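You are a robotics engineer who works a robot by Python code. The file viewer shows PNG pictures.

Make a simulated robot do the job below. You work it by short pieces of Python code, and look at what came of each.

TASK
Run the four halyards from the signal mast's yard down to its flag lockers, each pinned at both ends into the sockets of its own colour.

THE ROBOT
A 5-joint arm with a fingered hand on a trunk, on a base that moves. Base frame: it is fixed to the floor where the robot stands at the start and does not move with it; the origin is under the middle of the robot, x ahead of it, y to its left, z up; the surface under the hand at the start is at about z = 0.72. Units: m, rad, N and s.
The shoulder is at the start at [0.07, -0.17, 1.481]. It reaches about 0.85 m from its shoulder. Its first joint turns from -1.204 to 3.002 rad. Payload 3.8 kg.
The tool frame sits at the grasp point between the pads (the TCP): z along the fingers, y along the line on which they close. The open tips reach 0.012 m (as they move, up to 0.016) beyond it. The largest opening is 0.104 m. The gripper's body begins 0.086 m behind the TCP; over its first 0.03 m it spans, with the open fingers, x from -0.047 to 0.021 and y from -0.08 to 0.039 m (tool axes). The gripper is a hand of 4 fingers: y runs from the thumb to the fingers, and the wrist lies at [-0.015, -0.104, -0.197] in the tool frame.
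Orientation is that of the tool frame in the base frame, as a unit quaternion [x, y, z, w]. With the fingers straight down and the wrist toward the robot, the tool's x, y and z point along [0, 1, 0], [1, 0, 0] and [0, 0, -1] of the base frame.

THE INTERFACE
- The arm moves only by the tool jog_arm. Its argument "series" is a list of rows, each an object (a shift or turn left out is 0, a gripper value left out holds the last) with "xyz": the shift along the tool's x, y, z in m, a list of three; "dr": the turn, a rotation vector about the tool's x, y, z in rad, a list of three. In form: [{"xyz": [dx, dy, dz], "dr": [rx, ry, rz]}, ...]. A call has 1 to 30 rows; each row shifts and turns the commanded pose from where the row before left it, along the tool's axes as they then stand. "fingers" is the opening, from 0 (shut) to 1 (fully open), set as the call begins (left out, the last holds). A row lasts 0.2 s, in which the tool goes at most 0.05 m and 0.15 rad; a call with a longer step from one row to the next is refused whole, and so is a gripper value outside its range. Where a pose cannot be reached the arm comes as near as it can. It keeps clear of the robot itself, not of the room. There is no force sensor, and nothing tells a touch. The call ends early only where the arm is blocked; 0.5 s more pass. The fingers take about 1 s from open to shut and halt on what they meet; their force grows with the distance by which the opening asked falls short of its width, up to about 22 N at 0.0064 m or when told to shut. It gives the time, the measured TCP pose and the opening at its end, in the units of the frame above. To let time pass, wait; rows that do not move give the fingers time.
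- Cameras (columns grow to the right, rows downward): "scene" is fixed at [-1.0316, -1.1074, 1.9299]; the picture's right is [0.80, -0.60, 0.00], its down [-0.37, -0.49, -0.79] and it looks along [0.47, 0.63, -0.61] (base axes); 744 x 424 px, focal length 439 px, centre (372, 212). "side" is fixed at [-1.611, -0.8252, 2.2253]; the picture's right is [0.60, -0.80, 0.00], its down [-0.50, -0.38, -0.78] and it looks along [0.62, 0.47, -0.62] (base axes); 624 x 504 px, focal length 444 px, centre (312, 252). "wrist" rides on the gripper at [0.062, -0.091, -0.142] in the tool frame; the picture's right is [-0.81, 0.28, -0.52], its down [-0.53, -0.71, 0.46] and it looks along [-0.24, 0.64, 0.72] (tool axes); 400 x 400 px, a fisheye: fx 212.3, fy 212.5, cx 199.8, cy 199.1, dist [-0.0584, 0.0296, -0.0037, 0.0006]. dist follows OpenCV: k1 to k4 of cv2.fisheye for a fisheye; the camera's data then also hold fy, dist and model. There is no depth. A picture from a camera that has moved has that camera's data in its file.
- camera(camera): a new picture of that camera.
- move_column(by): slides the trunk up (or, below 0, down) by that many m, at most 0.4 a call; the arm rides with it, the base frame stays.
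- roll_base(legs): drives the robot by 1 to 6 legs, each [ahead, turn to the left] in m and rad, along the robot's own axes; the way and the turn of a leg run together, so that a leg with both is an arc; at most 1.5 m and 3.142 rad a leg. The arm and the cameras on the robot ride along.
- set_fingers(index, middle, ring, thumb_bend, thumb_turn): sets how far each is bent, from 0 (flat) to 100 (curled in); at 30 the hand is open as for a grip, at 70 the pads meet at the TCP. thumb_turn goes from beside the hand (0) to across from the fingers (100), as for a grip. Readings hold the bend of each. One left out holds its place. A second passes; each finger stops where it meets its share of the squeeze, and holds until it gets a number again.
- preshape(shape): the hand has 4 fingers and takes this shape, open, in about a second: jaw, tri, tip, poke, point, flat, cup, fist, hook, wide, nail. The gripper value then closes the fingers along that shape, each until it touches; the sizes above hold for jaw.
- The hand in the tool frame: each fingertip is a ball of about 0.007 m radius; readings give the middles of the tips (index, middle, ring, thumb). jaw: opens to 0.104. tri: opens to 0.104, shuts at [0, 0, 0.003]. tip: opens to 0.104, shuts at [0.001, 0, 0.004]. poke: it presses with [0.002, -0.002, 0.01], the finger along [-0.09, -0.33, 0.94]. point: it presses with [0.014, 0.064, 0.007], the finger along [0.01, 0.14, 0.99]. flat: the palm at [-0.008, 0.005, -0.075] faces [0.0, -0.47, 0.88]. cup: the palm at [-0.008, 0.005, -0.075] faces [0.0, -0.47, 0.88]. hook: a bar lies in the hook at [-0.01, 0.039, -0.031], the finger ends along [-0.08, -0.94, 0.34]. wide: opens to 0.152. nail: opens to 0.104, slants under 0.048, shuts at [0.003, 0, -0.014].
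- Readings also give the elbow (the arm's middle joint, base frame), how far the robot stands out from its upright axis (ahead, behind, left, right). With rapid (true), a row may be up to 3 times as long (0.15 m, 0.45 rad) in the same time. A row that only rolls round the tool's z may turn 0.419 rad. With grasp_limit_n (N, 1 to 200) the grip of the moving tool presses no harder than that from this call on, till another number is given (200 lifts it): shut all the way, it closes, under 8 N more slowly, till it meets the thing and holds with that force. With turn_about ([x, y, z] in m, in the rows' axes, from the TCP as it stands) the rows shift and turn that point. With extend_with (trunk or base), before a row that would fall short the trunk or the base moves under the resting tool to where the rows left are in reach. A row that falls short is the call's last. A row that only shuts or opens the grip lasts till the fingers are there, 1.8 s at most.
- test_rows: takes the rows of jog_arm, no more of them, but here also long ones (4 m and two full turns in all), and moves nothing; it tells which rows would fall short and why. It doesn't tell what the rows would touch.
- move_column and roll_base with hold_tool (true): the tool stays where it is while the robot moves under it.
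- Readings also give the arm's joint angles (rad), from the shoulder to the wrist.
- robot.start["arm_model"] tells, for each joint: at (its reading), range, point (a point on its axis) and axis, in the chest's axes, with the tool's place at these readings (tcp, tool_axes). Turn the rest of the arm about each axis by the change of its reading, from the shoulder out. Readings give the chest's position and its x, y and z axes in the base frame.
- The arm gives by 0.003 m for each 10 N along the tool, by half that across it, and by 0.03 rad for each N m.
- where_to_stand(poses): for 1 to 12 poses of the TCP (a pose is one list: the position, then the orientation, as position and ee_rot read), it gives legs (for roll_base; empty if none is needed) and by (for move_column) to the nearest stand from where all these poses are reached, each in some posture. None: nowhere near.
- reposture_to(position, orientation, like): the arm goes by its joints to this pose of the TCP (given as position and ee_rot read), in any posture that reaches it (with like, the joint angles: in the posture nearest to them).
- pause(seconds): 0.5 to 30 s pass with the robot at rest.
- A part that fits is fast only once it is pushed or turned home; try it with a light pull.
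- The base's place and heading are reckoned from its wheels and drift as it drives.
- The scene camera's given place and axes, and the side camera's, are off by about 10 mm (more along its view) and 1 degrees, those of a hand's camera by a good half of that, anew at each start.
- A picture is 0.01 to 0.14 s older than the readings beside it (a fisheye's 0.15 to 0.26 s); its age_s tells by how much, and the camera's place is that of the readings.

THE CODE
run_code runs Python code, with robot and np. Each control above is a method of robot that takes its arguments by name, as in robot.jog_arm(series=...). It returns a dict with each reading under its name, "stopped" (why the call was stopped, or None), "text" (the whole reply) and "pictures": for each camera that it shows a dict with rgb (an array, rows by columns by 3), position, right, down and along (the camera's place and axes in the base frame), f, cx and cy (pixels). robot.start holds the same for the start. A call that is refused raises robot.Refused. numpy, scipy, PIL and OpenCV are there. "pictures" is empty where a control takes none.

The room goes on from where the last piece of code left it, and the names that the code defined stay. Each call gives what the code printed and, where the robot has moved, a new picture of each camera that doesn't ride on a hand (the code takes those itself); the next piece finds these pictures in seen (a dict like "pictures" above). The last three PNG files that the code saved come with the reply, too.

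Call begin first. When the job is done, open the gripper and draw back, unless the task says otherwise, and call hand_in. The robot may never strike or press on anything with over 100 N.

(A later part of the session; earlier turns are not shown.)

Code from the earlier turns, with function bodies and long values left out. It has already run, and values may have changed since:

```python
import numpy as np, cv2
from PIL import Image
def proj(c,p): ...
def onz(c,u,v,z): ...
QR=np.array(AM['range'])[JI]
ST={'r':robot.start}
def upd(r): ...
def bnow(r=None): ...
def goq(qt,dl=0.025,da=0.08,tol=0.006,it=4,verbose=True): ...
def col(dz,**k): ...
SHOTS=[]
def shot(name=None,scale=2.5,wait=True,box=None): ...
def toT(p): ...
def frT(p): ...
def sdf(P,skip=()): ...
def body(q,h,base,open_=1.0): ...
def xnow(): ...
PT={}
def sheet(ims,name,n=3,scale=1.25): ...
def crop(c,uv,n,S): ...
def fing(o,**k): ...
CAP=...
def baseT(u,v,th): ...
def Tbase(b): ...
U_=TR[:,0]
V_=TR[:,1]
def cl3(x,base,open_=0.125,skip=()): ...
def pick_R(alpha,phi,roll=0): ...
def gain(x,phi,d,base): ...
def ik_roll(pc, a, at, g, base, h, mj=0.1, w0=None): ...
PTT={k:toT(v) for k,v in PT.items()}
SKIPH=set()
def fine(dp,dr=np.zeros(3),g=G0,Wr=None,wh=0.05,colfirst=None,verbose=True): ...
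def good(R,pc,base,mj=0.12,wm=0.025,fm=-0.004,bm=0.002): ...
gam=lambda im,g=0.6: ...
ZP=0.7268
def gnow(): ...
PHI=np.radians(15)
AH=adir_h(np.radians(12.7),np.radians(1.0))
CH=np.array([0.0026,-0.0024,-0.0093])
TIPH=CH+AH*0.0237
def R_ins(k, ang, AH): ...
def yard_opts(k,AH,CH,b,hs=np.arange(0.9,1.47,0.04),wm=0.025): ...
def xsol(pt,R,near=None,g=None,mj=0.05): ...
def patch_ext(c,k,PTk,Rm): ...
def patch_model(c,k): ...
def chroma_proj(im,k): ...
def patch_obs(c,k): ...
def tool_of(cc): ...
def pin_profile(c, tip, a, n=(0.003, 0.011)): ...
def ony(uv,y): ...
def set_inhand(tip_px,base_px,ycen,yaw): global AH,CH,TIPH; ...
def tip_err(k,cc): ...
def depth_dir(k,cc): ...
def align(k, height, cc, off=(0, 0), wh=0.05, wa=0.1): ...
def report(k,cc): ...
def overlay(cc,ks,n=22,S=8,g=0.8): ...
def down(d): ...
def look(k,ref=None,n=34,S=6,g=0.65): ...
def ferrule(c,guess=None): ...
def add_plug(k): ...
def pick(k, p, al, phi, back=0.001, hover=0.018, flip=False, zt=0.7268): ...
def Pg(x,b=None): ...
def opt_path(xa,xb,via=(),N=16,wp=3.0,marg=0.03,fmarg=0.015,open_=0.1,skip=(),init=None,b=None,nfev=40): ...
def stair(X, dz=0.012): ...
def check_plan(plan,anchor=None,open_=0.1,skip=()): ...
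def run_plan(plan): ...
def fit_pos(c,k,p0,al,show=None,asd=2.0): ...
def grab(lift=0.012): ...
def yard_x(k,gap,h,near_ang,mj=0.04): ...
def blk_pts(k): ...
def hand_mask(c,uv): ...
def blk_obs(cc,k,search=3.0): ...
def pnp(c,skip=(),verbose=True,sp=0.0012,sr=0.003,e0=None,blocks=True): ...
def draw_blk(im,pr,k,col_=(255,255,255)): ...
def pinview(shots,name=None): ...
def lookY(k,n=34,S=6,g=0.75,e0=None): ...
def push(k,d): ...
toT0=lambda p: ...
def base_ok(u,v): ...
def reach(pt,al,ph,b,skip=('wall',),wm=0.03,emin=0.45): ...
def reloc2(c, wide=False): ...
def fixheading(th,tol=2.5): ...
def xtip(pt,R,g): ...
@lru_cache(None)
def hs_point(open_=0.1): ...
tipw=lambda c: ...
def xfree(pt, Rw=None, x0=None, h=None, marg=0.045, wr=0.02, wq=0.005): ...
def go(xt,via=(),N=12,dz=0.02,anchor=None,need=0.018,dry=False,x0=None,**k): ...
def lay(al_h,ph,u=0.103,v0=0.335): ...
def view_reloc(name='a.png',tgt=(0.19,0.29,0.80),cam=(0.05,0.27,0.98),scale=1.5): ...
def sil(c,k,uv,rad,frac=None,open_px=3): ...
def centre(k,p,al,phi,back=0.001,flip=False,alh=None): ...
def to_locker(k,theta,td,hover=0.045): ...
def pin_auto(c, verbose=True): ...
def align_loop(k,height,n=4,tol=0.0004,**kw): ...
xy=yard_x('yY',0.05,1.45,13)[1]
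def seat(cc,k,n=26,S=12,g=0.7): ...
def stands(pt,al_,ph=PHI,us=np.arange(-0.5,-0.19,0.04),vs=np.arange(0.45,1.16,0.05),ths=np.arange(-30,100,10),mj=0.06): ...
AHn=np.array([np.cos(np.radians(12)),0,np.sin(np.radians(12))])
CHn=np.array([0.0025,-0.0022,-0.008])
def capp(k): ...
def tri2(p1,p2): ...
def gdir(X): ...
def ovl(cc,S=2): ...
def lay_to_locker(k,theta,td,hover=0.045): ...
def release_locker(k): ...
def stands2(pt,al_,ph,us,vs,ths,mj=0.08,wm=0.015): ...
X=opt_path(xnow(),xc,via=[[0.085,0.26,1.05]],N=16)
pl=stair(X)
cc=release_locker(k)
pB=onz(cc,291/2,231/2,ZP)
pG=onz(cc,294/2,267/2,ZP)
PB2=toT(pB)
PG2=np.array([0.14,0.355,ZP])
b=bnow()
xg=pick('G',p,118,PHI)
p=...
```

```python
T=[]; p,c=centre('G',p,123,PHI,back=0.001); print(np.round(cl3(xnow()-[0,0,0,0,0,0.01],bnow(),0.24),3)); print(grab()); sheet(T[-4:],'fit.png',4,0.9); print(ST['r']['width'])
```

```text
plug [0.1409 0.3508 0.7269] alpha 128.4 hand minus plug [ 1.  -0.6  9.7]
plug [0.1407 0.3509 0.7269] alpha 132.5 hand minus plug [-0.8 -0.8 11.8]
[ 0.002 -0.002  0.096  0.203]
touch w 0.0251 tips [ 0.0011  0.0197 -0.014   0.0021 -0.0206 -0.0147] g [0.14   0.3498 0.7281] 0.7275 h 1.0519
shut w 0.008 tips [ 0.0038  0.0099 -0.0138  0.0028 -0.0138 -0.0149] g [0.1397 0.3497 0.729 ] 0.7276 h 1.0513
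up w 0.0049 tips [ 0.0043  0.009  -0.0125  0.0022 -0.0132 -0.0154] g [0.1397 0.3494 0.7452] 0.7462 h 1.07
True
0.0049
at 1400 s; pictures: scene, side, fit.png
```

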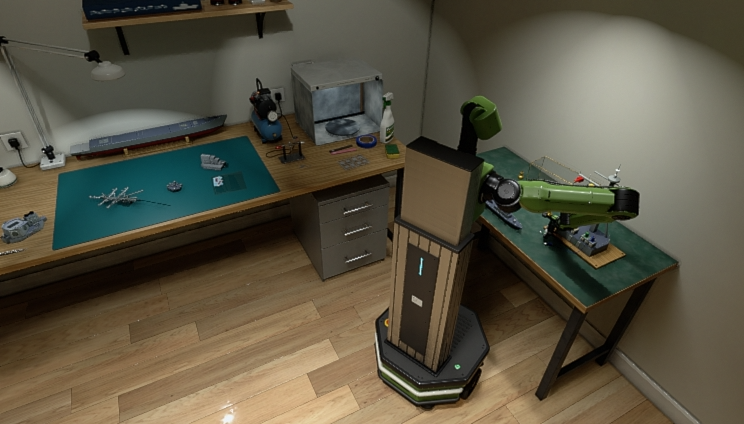

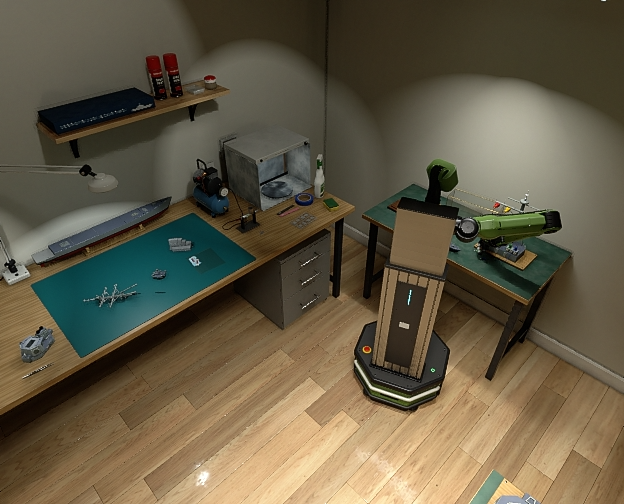

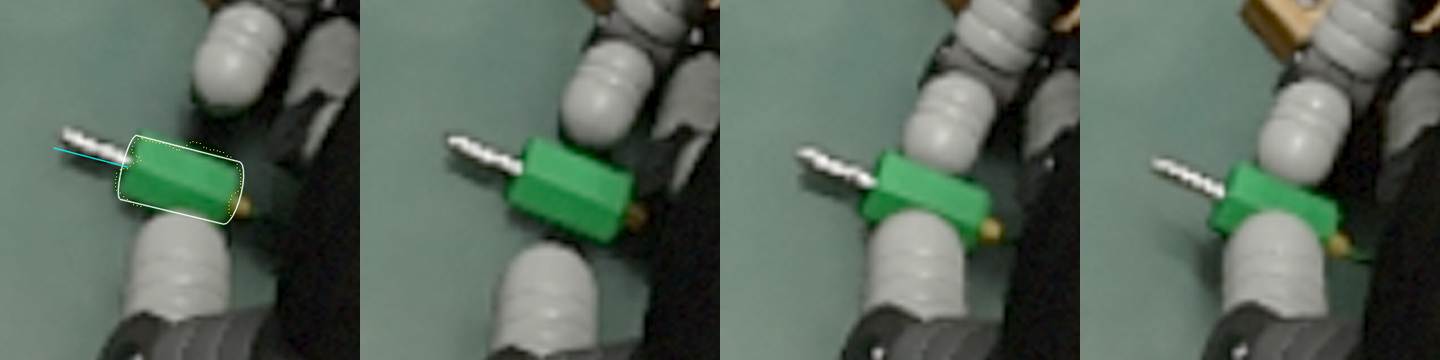

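```python
col(0.08); c=shot(); t0,ax,nr=pinview([c],'pin.png')
k='yG'
xy=yard_x(k,0.05,1.20,100)[1]; print(xy, np.round(cl3(xy,bnow(),0.1),3), toT(Pg(xy)))
for g in (0.025,0.005,-0.014):
    a_,x=yard_x(k,g,1.20,100); print(g,round(a_),x.round(2),np.round(cl3(x,bnow(),0.1),3))
X=opt_path(xnow(),xy,via=[[0.13,0.29,0.89],[0.15,0.225,0.94]],N=22); pl=stair(X); cm,PP=check_plan(pl,PTT['lG']+[0,0,0.025])
print(np.c_[gdir(X),X,[toT(Pg(x)) for x in X]].round(2))
```

```text
Traceback (most recent call last):
  File "code186", line 3, in <module>
    xy=yard_x(k,0.05,1.20,100)[1]; print(xy, np.round(cl3(xy,bnow(),0.1),3), toT(Pg(xy)))
       ~~~~~~~~~~~~~~~~~~~~~~~^^^
TypeError: 'NoneType' object is not subscriptable
at 1402 s; pictures: scene, side, pin.png
```

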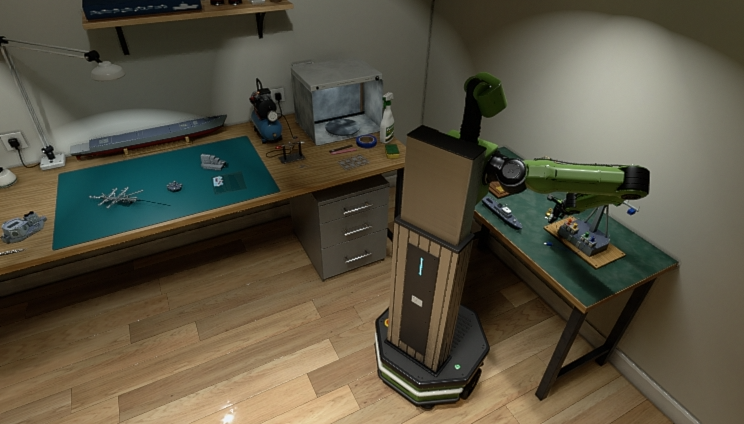

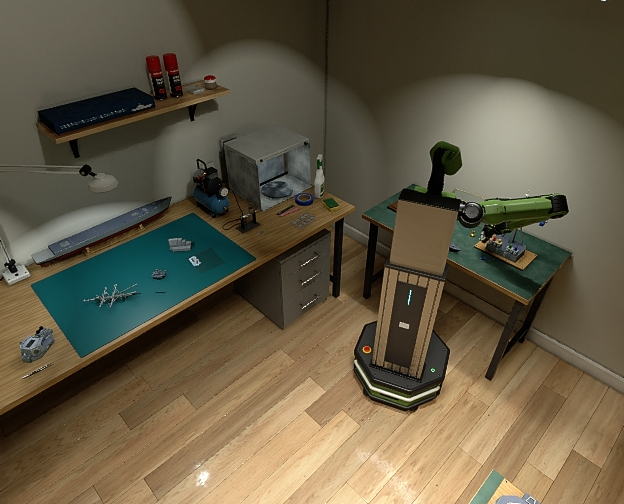

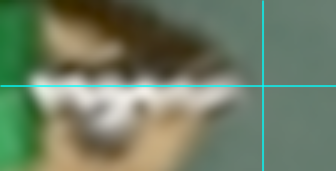

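```python
set_inhand(t0-1.3*ax+0.4*nr,t0-17.8*ax+0.2*nr,-0.0022,1.5)
for h in (1.18,1.20,1.22,1.24,1.26,1.28,1.30):
    s=''
    for g in (0.06,0.05,0.04,0.025,0.012,0.0,-0.016):
        o=[t for t in ik_roll(PT[k]-g*U_,U_,AH,TIPH,bnow(),h,mj=0.04) if 50<t[0]<130]
        s+=' | %2.0f: '%(g*1000)+','.join('%d(%.0f)'%(t[0],1000*min(cl3(t[1],bnow(),0.1)[1:3])) for t in o)
    print(h,s)
```

```text
in hand: tip [24.67 -1.58 -2.45] phi 13.7 yaw 1.5 centre [ 1.84 -2.2  -8.02]
1.18  | 60:  | 50:  | 40:  | 25:  | 12: 126(43) |  0: 119(31) | -16: 110(16)
1.2  | 60:  | 50:  | 40:  | 25: 124(56) | 12: 117(43) |  0: 111(31) | -16: 104(15)
1.22  | 60:  | 50: 126(81) | 40: 121(71) | 25: 115(56) | 12: 109(41) |  0: 104(28) | -16: 98(11)
1.24  | 60: 120(88) | 50: 116(79) | 40: 113(68) | 25: 107(52) | 12: 102(38) |  0: 98(25) | -16: 93(8)
1.26  | 60: 112(87) | 50: 109(76) | 40: 105(65) | 25: 100(49) | 12: 96(36) |  0: 92(23) | -16: 87(8)
1.28  | 60: 104(84) | 50: 101(74) | 40: 98(63) | 25: 94(48) | 12: 90(34) |  0: 86(23) | -16: 81(8)
1.3  | 60: 97(82) | 50: 95(72) | 40: 92(62) | 25: 87(47) | 12: 83(34) |  0: 80(23) | -16: 75(8)
at 1402 s; pictures: none, as the robot has not moved
```

```python
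xy=yard_x(k,0.05,1.27,105)[1]; print(xy, np.round(cl3(xy,bnow(),0.1),3), toT(Pg(xy)))
X=opt_path(xnow(),xy,via=[[0.125,0.29,0.885],[0.145,0.225,0.935]],N=24); pl=stair(X,0.015); cm,PP=check_plan(pl,PTT['lG']+[0,0,0.025])
print(np.c_[gdir(X),X,[toT(Pg(x)) for x in X]].round(2))
```

```text
[-0.7733  1.4115  1.4056  1.0188 -2.2355  1.27  ] [0.067 0.075 0.08  0.329] [0.1947 0.1908 0.9566]
plan: legs 14 clear [0.045 0.03  0.081 0.203] box [0.125 0.191 0.819] [0.195 0.349 0.968] max reach of cord 0.157
[[-0.26 -0.    0.97 -0.82  1.92  2.25 -0.36  1.97  1.15  0.14  0.35  0.83]
 [-0.2  -0.03  0.98 -0.83  1.9   2.22 -0.29  1.81  1.16  0.14  0.34  0.83]
 [-0.14 -0.05  0.99 -0.83  1.88  2.19 -0.23  1.64  1.18  0.14  0.34  0.84]
 [-0.08 -0.07  0.99 -0.84  1.85  2.17 -0.17  1.48  1.19  0.14  0.33  0.85]
 [-0.02 -0.08  1.   -0.85  1.83  2.14 -0.1   1.31  1.2   0.13  0.32  0.85]
 [ 0.05 -0.1   0.99 -0.86  1.8   2.11 -0.04  1.14  1.22  0.13  0.32  0.86]
 [ 0.12 -0.11  0.99 -0.87  1.78  2.08  0.03  0.98  1.23  0.13  0.31  0.87]
 [ 0.2  -0.11  0.97 -0.88  1.75  2.05  0.09  0.81  1.24  0.13  0.3   0.87]
 [ 0.27 -0.11  0.95 -0.89  1.73  2.03  0.16  0.64  1.25  0.13  0.3   0.88]
 [ 0.36 -0.11  0.93 -0.91  1.7   2.    0.22  0.48  1.27  0.13  0.29  0.88]
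 [ 0.44 -0.09  0.89 -0.91  1.68  1.96  0.28  0.31  1.28  0.13  0.28  0.89]
 [ 0.53 -0.06  0.85 -0.92  1.65  1.93  0.34  0.14  1.28  0.13  0.28  0.9 ]
 [ 0.61 -0.01  0.79 -0.93  1.63  1.89  0.4  -0.03  1.29  0.13  0.27  0.9 ]
 [ 0.69  0.04  0.73 -0.93  1.6   1.86  0.46 -0.2   1.3   0.13  0.26  0.91]
 [ 0.75  0.11  0.65 -0.94  1.58  1.82  0.52 -0.37  1.31  0.14  0.25  0.91]
 [ 0.8   0.18  0.57 -0.94  1.56  1.78  0.57 -0.54  1.31  0.14  0.25  0.92]
 [ 0.83  0.27  0.48 -0.95  1.53  1.75  0.63 -0.71  1.32  0.14  0.24  0.92]
 [ 0.85  0.36  0.39 -0.95  1.51  1.71  0.68 -0.88  1.32  0.14  0.23  0.93]
 [ 0.84  0.46  0.29 -0.94  1.49  1.67  0.74 -1.05  1.32  0.15  0.23  0.93]
 [ 0.8   0.56  0.19 -0.93  1.47  1.63  0.78 -1.22  1.32  0.15  0.22  0.94]
 [ 0.74  0.67  0.08 -0.91  1.46  1.6   0.83 -1.39  1.31  0.16  0.22  0.94]
 [ 0.64  0.76 -0.01 -0.89  1.45  1.56  0.87 -1.56  1.3   0.17  0.21  0.94]
 [ 0.52  0.85 -0.1  -0.87  1.44  1.52  0.91 -1.73  1.3   0.17  0.21  0.95]
 [ 0.38  0.91 -0.17 -0.84  1.43  1.48  0.95 -1.9   1.29  0.18  0.2   0.95]
 [ 0.21  0.95 -0.22 -0.81  1.42  1.44  0.98 -2.07  1.28  0.19  0.2   0.95]
 [ 0.04  0.97 -0.26 -0.77  1.41  1.41  1.02 -2.24  1.27  0.19  0.19  0.96]]
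at 1402 s; pictures: none, as the robot has not moved
```

```python
print(run_plan(pl)); goq(xy[:5]); fing(0,grasp_limit_n=20); upd(robot.pause(seconds=3))
c=shot('w.png',2); t0,ax,nr=pinview([c],'pin.png'); print(ST['r']['width'],c['tips'][[0,3]]*1000); tp,bp=pin_auto(c); cc=pnp(c); r_=report(k,cc)
```

```text
True
0.005 [[  5.5   9.7 -12.1]
 [  2.2 -13.2 -15.4]]
pin: end 1.00  w tip 1.32  w base 1.42  scatter 0.15
 pnp [('yBh', [-0.4, 0.2])] {'yG': 16, 'yB': 34} edge rms 0.29 e [ 0.7  0.6  0.9 -0.6  0.2  1.1 -0. ]
 tip: gap 50.2  depth 1.72  across -1.63 mm | tilt depth 0.3 across -0.1 deg
at 1440 s; pictures: scene, side, w.png, pin.png
```

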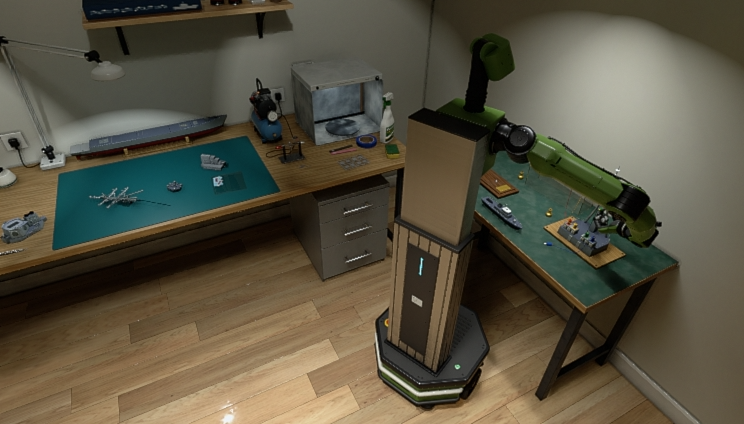

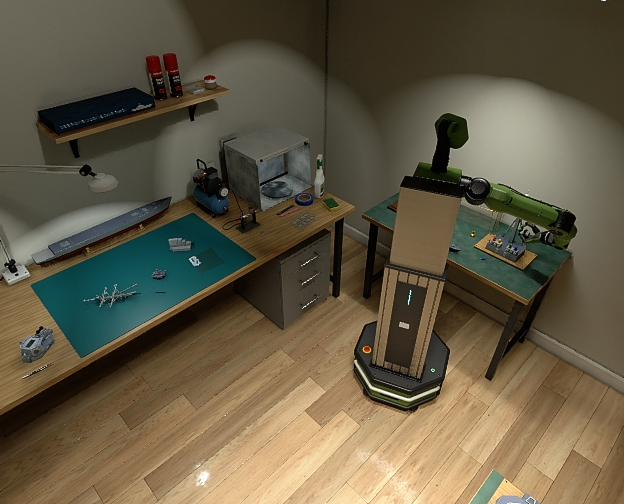

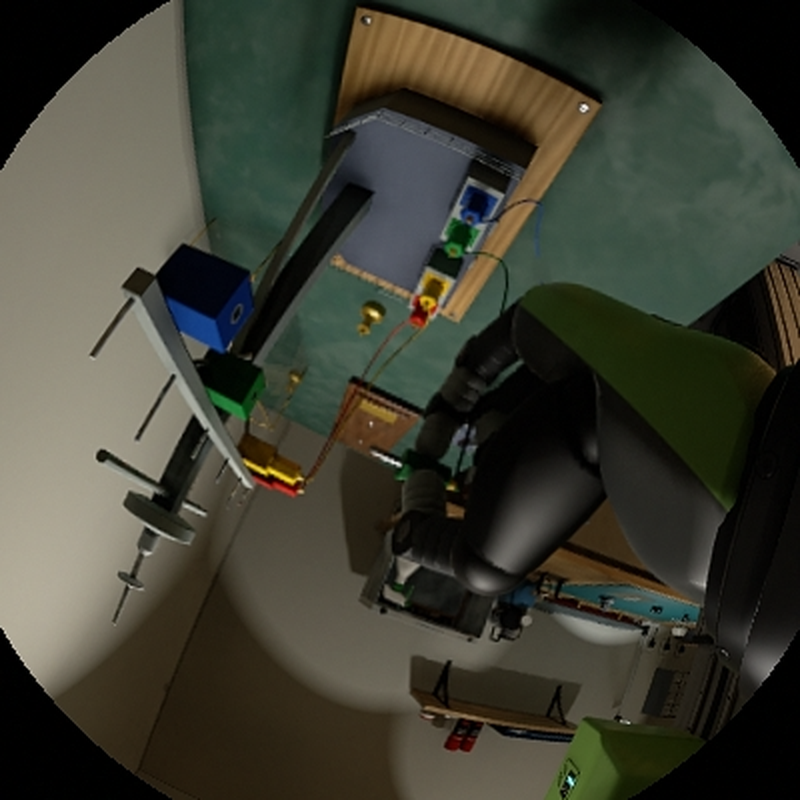

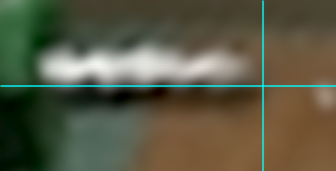

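```python
set_inhand(t0-0.4*ax-0.75*nr,t0-16.9*ax-0.8*nr,-0.0022,1.0)
xt=yard_x(k,0.016,1.228,105)[1]; print(xt,np.round(cl3(xt,bnow(),0.1),3))
ok=go(xt,N=8,dz=0.006,need=0.008,fmarg=0.012); print(ok)
T=[]; cc,r_=lookY(k,e0=cc['e'],S=7,g=0.65); c=SHOTS[-1]; cc=pnp(c,e0=cc['e']); t0,ax,nr=pinview([c],'pin.png'); Image.fromarray(cv2.resize(gam(c['rgb'],0.7),None,fx=2,fy=2,interpolation=cv2.INTER_CUBIC)).save('w.png'); sheet(T,'ins.png',1,1)
```

```text
in hand: tip [24.16 -1.79 -1.76] phi 12.6 yaw 1.0 centre [ 1.23 -2.2  -6.88]
[-0.6932  1.4796  1.3485  1.0946 -2.1324  1.228 ] [0.033 0.042 0.063 0.332]
plan: legs 8 clear [0.033 0.042 0.063 0.329] box [0.195 0.19  0.947] [0.229 0.192 0.961] 
True
 tip: gap 15.7  depth -0.70  across 0.25 mm | tilt depth -0.3 across 0.4 deg
 pnp [] {'yG': 12, 'yB': 25} edge rms 0.20 e [-0.  -0.   0.1  0.2 -0.2  0.5 -0. ]
at 1448 s; pictures: scene, side, pin.png, w.png, ins.png
```

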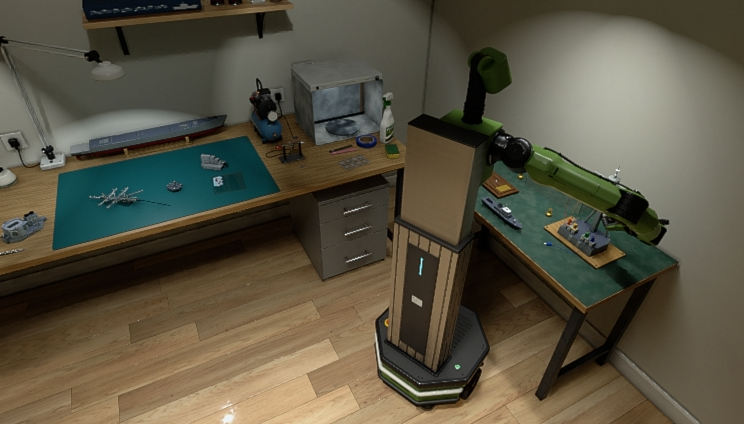

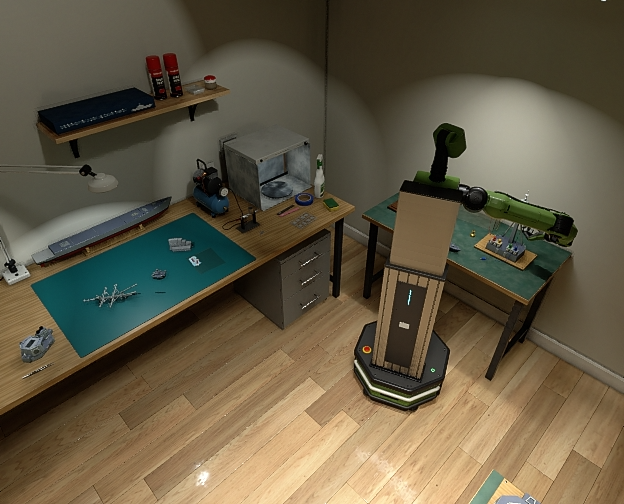

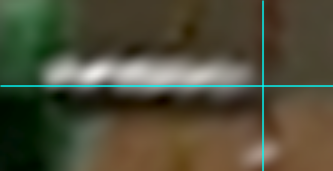

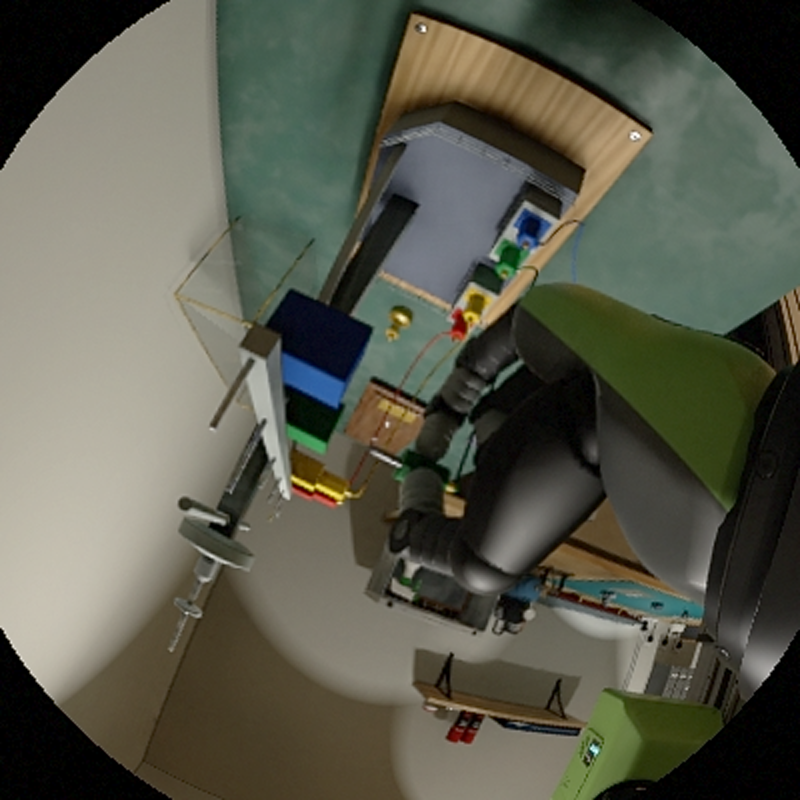

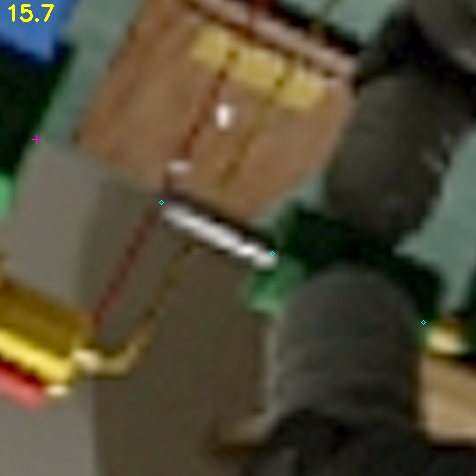

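```python
def blkov(cc,k,n=45,S=8,g=0.55):
    im,pr=crop(cc,proj(cc,PT[k]),n,S); im=gam(im,g)
    for kk in ('yG','yB','yY'):
        for p_ in blk_pts(kk): cv2.circle(im,tuple(pr(p_).astype(int)),2,(0,255,255))
        if kk not in SKIPH:
            for P_,n_,uv in blk_obs(cc,kk,1.8): cv2.circle(im,tuple(((uv-proj(cc,PT[k]))*S+n*S).astype(int)),1,(255,255,0))
    p_,R_=tool_of(cc)
    for s_ in (TIPH,CH+AH*0.0097): cv2.circle(im,tuple(pr(p_+R_@s_).astype(int)),2,(255,0,0))
    cv2.drawMarker(im,tuple(pr(PT[k]).astype(int)),(255,0,255),cv2.MARKER_CROSS,9); return im
T=[]
for g in (0.008,0.004,0.004):
    align(k,g,cc,wh=3); cc,r_=lookY(k,e0=cc['e'],S=7,g=0.65); print(cc['e']*1000)
sheet([blkov(cc,k)],'ins.png',1,1); t0,ax,nr=pinview(SHOTS[-3:],'pin.png')
```

```text
fine dq [-0.0179  0.0463  0.0033 -0.0326  0.0121 -0.    ] left [-0.0073  0.0006  0.006 ] [-3.1  0.5 -0. ]
 tip: gap 8.0  depth 0.24  across -0.79 mm | tilt depth 0.4 across -0.1 deg
[-0.5711  0.2633 -0.7238  0.729   0.2407  0.6698  0.2405]
  fine dq [ 0.0014  0.0089  0.0011 -0.0149  0.0032 -0.    ] left [-0.0018  0.0001  0.0014] [-0.8  0.1 -0. ]
 tip: gap 4.1  depth -0.14  across 0.03 mm | tilt depth 0.0 across -0.1 deg
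[-0.6198 -0.2687 -0.5601 -0.1699  0.2102  0.7602 -0.0228]
  fine dq [-0.0003  0.0004  0.0006 -0.0017 -0.0027 -0.    ] left [-0.0002  0.      0.0002] [-0.1  0.  -0. ]
 tip: gap 4.1  depth -0.14  across 0.01 mm | tilt depth 0.0 across -0.2 deg
[-0.5388 -0.2894 -0.5081 -0.0878  0.1541  0.613  -0.0209]
at 1451 s; pictures: scene, side, ins.png, pin.png
```

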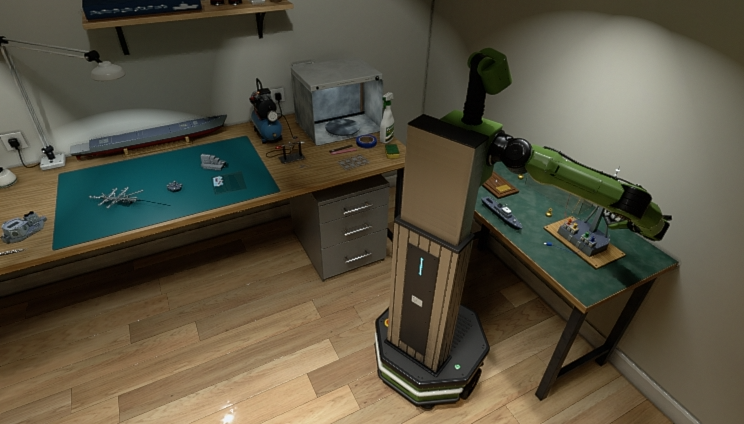

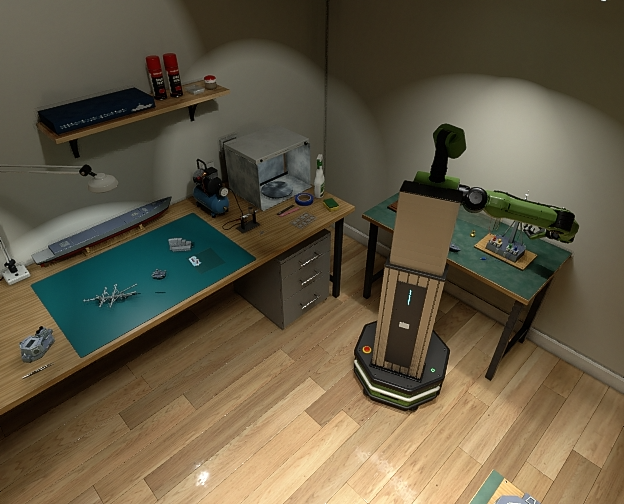

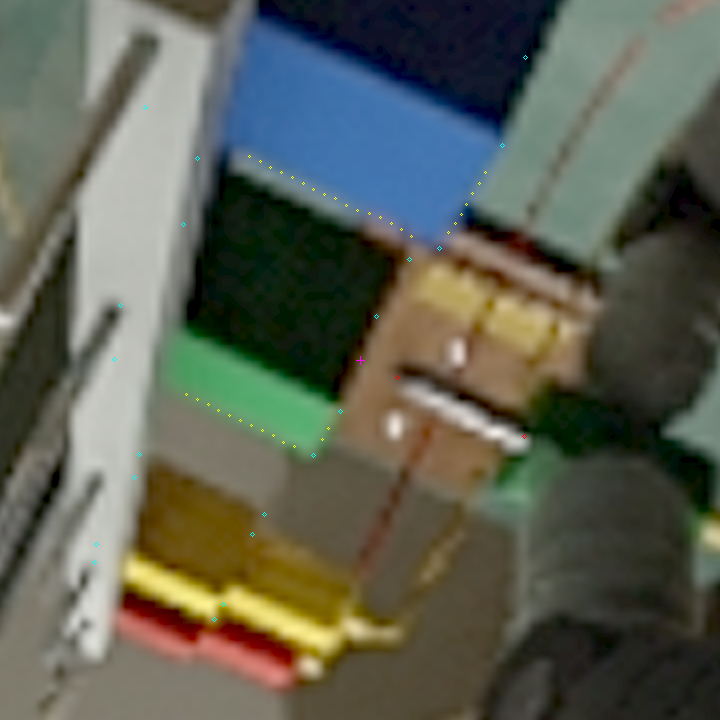

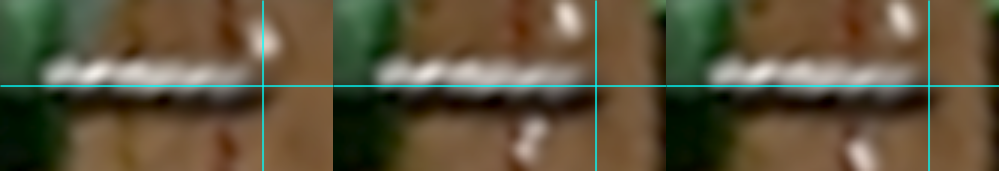

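```python
T=[]
for d in (0.0035,0.002,0.002):
    push(k,d); cc,r_=lookY(k,e0=cc['e'],S=7,g=0.6); print(SHOTS[-1]['tips'][[0,3]].ravel()*1000)
sheet(T,'ins.png',3,1)
```

```text
tip: gap 0.6  depth 1.46  across -0.10 mm | tilt depth 0.1 across -0.1 deg
[  4.9   8.3 -12.4   4.3 -12.9 -14.9]
 tip: gap -0.3  depth 1.60  across 0.41 mm | tilt depth 0.2 across 0.1 deg
[  4.9   8.3 -12.4   4.3 -12.9 -14.9]
 tip: gap -2.9  depth 0.05  across 0.29 mm | tilt depth 0.1 across 0.2 deg
[  3.6   7.3 -13.1   2.9 -13.4 -15.1]
at 1455 s; pictures: scene, side, ins.png
```

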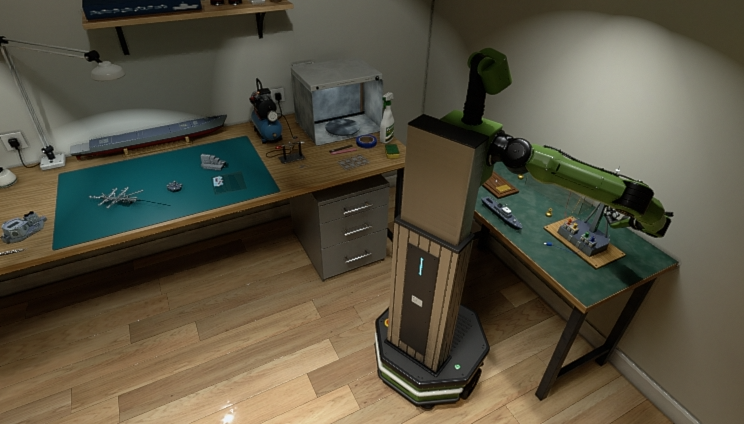

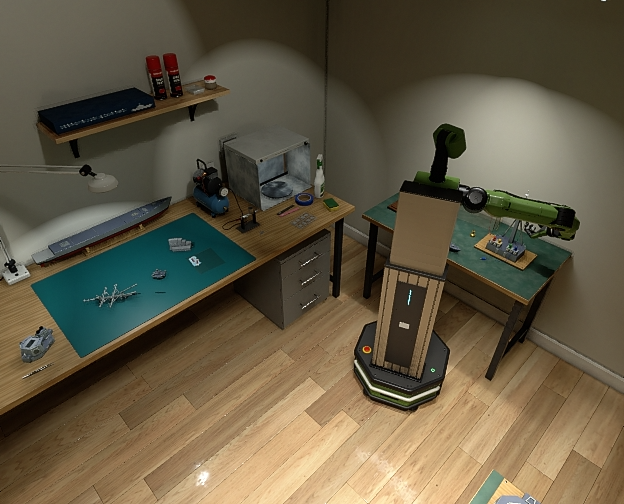

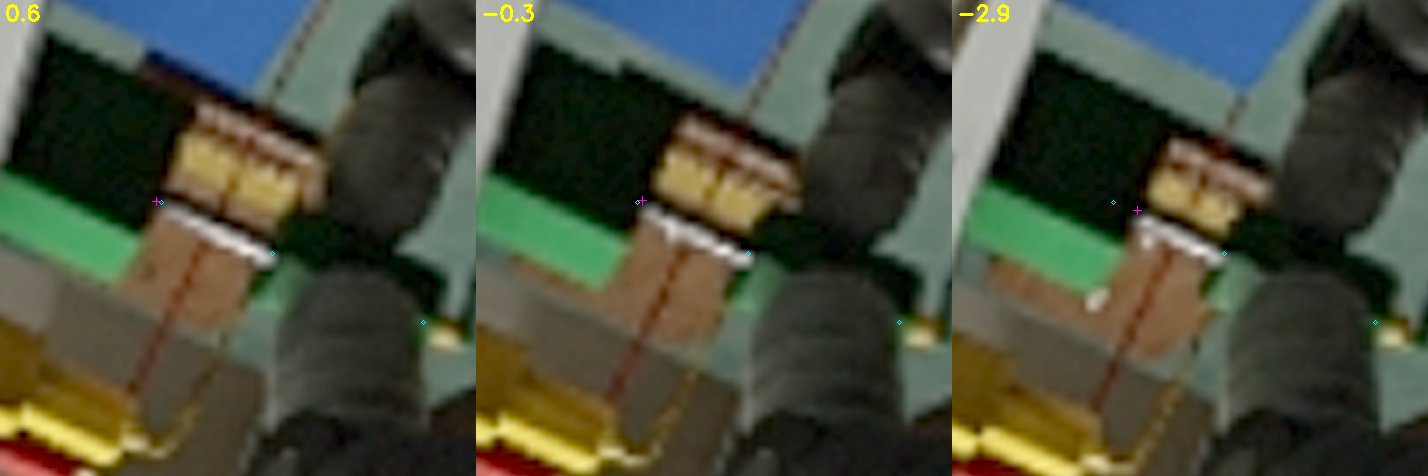

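```python
T=[]
for d in (0.003,0.003,0.003,0.003,0.002,0.002):
    push(k,d); cc,r_=lookY(k,e0=cc['e'],S=7,g=0.6); print(SHOTS[-1]['tips'][[0,3]].ravel()*1000)
    if r_[0]<-0.0155: break
sheet(T,'ins.png',3,1)
```

```text
tip: gap -6.2  depth 2.04  across 0.15 mm | tilt depth 0.2 across -0.2 deg
[  8.2   8.6 -12.1   2.9 -13.4 -15.1]
 tip: gap -9.1  depth 0.31  across 0.48 mm | tilt depth -0.1 across 0.1 deg
[  3.6   8.  -12.2   3.6 -12.9 -15.5]
 tip: gap -10.2  depth 0.63  across 0.45 mm | tilt depth -0.1 across 0.1 deg
[  3.6   8.  -12.2   3.6 -12.9 -15.5]
 tip: gap -14.4  depth 1.13  across 0.51 mm | tilt depth -0.2 across 0.0 deg
[  3.6   8.  -12.2   3.6 -12.9 -15.5]
 tip: gap -15.9  depth 1.37  across 0.44 mm | tilt depth -0.4 across 0.1 deg
[  3.6   8.  -12.2   3.6 -12.9 -15.5]
at 1461 s; pictures: scene, side, ins.png
```

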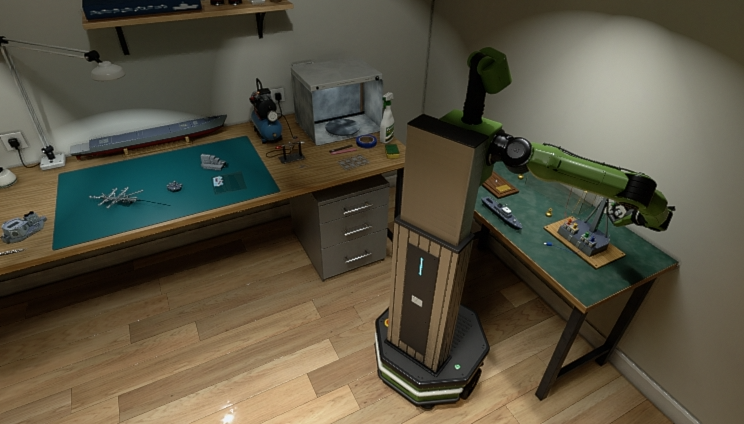

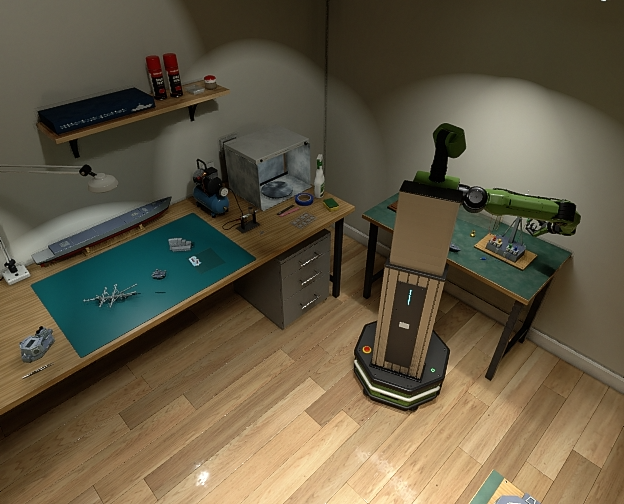

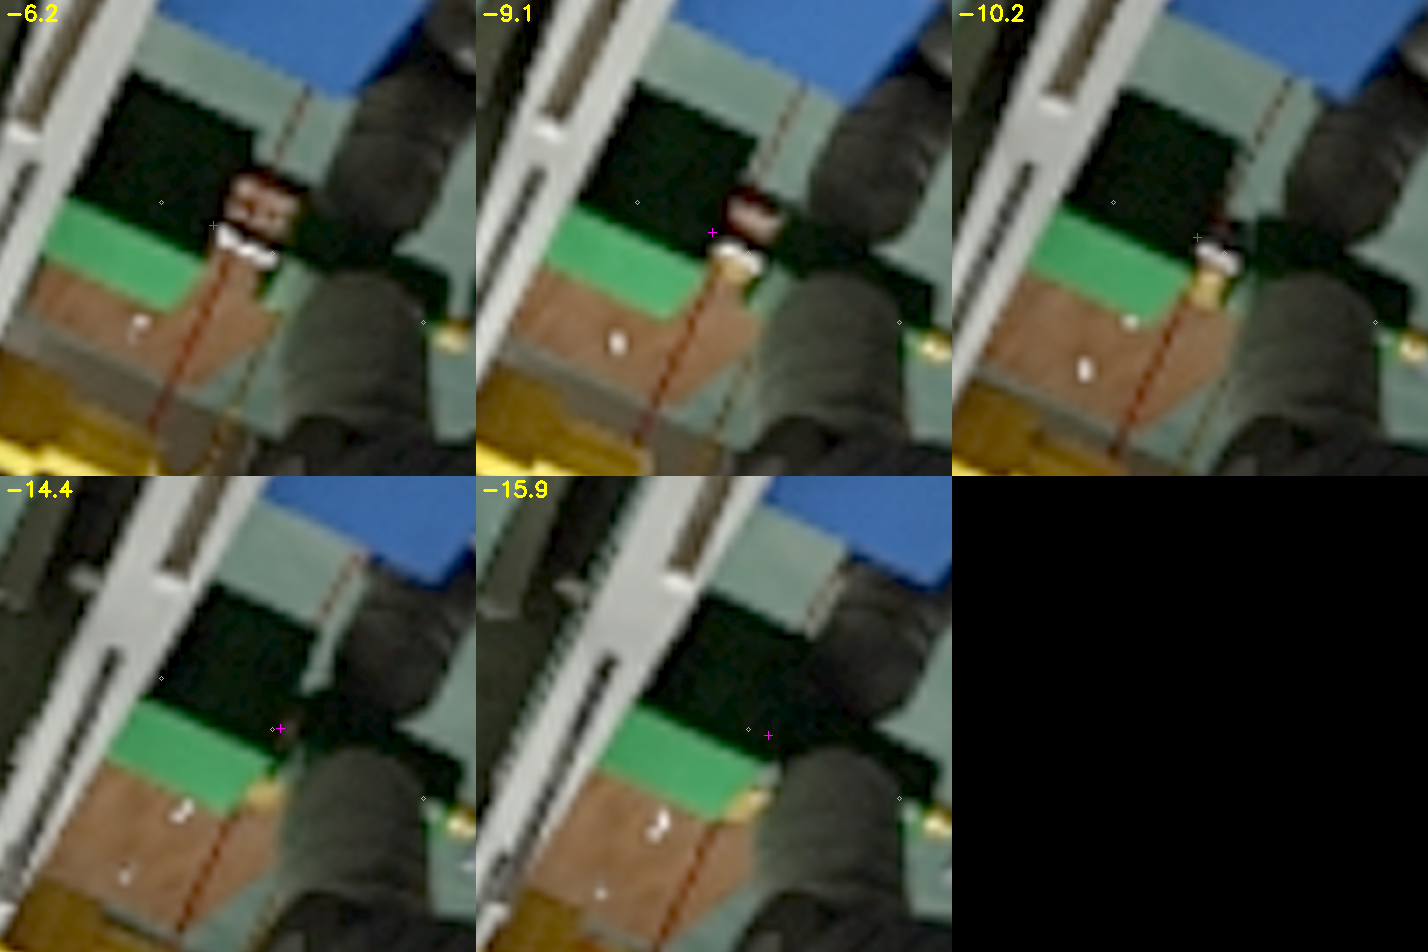

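```python
T=[]
for d in (0.002,0.0015):
    push(k,d); cc,r_=lookY(k,e0=cc['e'],S=7,g=0.5); print(SHOTS[-1]['tips'][[0,3]].ravel()*1000)
sheet(T,'ins.png',3,1); print(np.round(cl3(xnow(),bnow(),0.1),4),np.round(cl3(xnow(),bnow(),0.24),4))
```

```text
tip: gap -16.6  depth 0.19  across 0.30 mm | tilt depth -0.2 across -0.3 deg
[  3.6   8.  -12.2   2.3 -13.5 -14.8]
 tip: gap -17.3  depth 1.32  across 0.19 mm | tilt depth -0.2 across 0.1 deg
[  4.5   8.2 -12.3   2.3 -13.5 -14.8]
[0.0002 0.0076 0.053  0.3324] [0.0025 0.0076 0.053  0.3324]
at 1463 s; pictures: scene, side, ins.png
```

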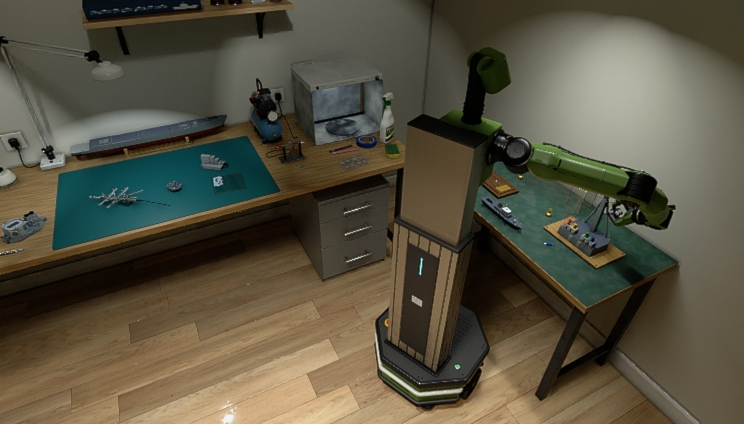

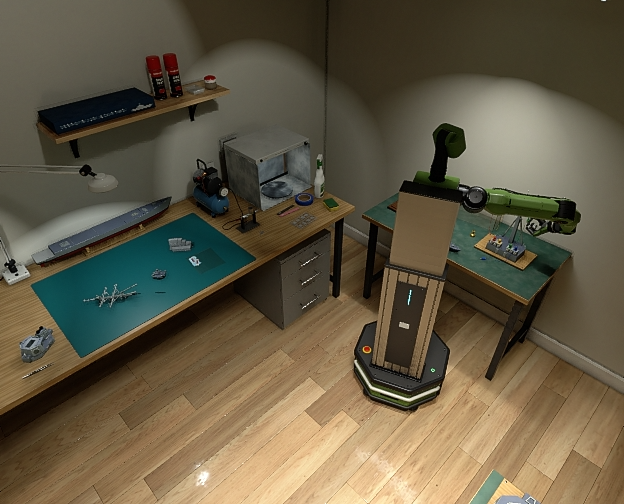

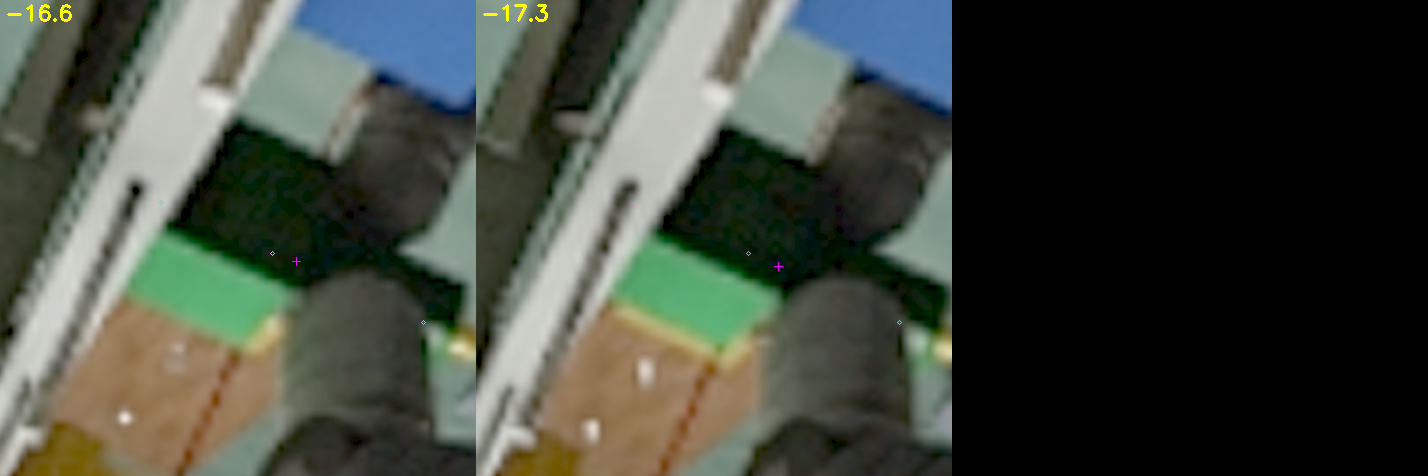

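```python
push(k,-0.005); fing(0.24,grasp_limit_n=5); T=[]; cc,r_=lookY(k,e0=cc['e'],S=7,g=0.55)
p_,R_=tool_of(cc); fine(-R_[:,2]*0.02-U_*0.006,Wr=0.02*np.eye(3),wh=1)
fine(-U_*0.025-V_*0.003,Wr=0.02*np.eye(3),wh=1)
c=shot('w.png',2); cc=pnp(c,e0=cc['e'],skip=(k,)); add_plug(k)
sheet([seat(cc,'yG',g=0.55),cv2.resize(T[0],(624,624))],'ins.png',2,1); print(gnow())
```

```text
tip: gap -16.3  depth 0.39  across 1.21 mm | tilt depth -0.2 across 0.1 deg
  fine dq [-0.0161 -0.0229 -0.0681  0.1007 -0.0327  0.    ] left [ 0.0565 -0.0109 -0.045 ] [1.3 0.1 1.4]
  fine dq [-0.0194 -0.0276 -0.0211  0.1136 -0.0471  0.0001] left [ 0.1403 -0.0392 -0.1184] [3.6 0.2 4. ]
 pnp [] {'yB': 26} edge rms 0.19 e [-1.   0.5 -1.2 -0.7  0.6  0.6  0.6]
[0.2262 0.1663 0.9541]
at 1468 s; pictures: scene, side, w.png, ins.png
```

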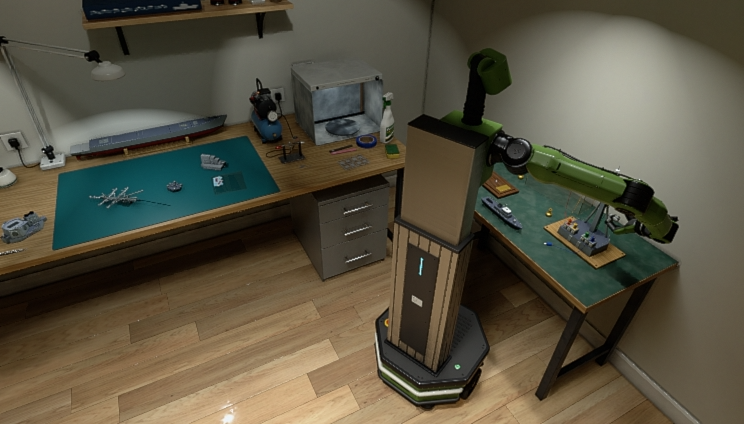

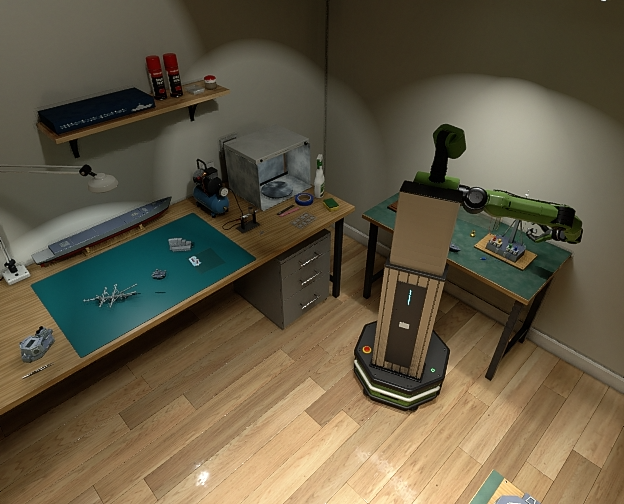

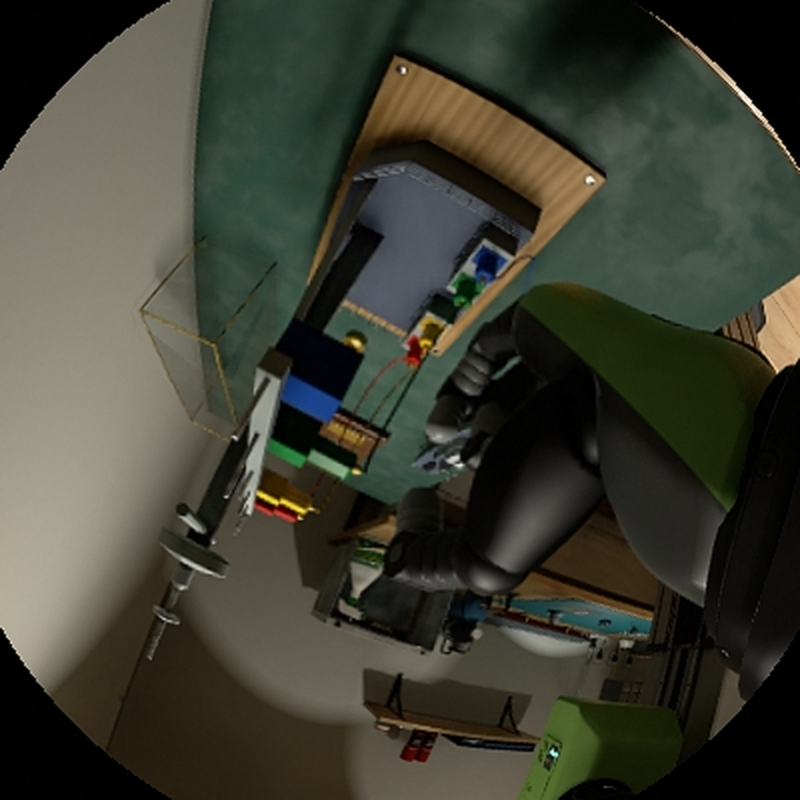

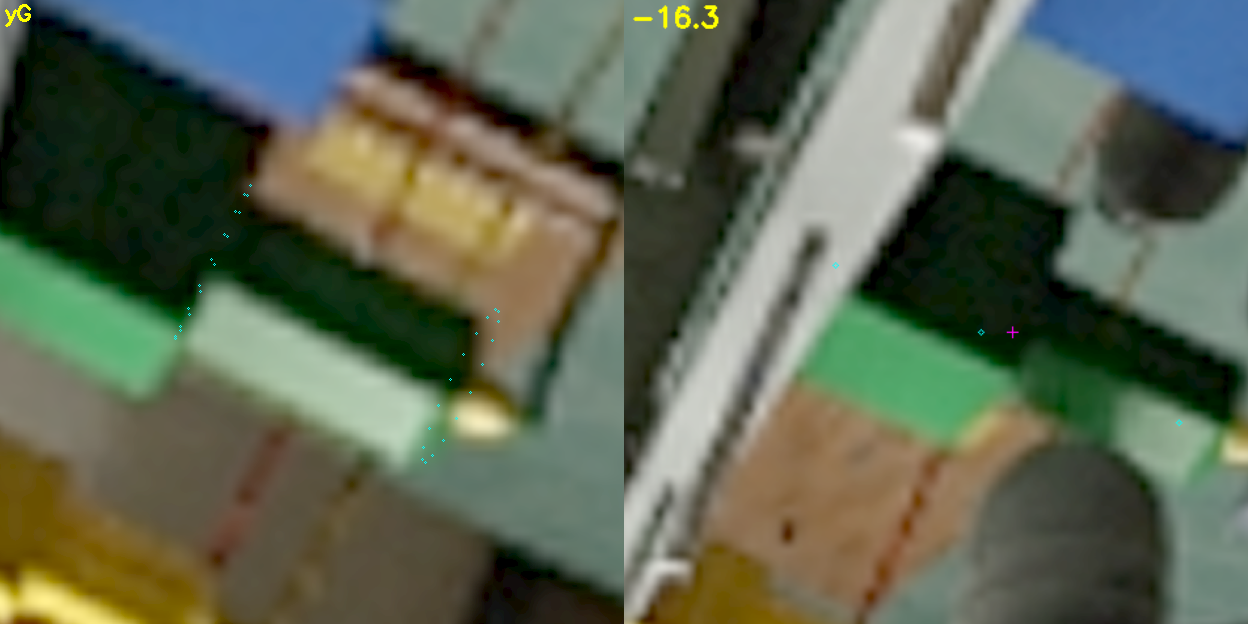

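```python
CAP['cordG']=(np.array([0.23,0.205,0.80]),PTT['yG']+[-0.026,0,0],0.005)
fine(-U_*0.025-V_*0.01,Wr=0.01*np.eye(3),wh=0.1); print(gnow(),np.round(cl3(xnow(),bnow(),0.24),3))
p=frT([0.119,0.306,ZP])
xg=good(pick_R(133,PHI),np.r_[p[:2],0.729],bnow(),mj=0.04,bm=-0.005,wm=0.015)[0]; print(xg)
ok=go(xg+[0,0,0,0,0,0.10],via=[[0.12,0.18,0.93]],N=16,open_=0.24,need=0.025); print(ok)
c=shot('w.png',2)
```

```text
fine dq [-0.0309 -0.0279 -0.0333  0.109  -0.0518  0.0026] left [ 0.0283 -0.0082 -0.0258] [3.  0.2 3.2]
[0.2003 0.1567 0.9543] [0.043 0.06  0.088 0.334]
[-0.9161  1.7531  2.1013 -0.1195  1.6444  1.1059]
plan: legs 12 clear [0.043 0.042 0.087 0.21 ] box [0.119 0.156 0.825] [0.2   0.306 0.976] 
True
at 1497 s; pictures: scene, side, w.png
```

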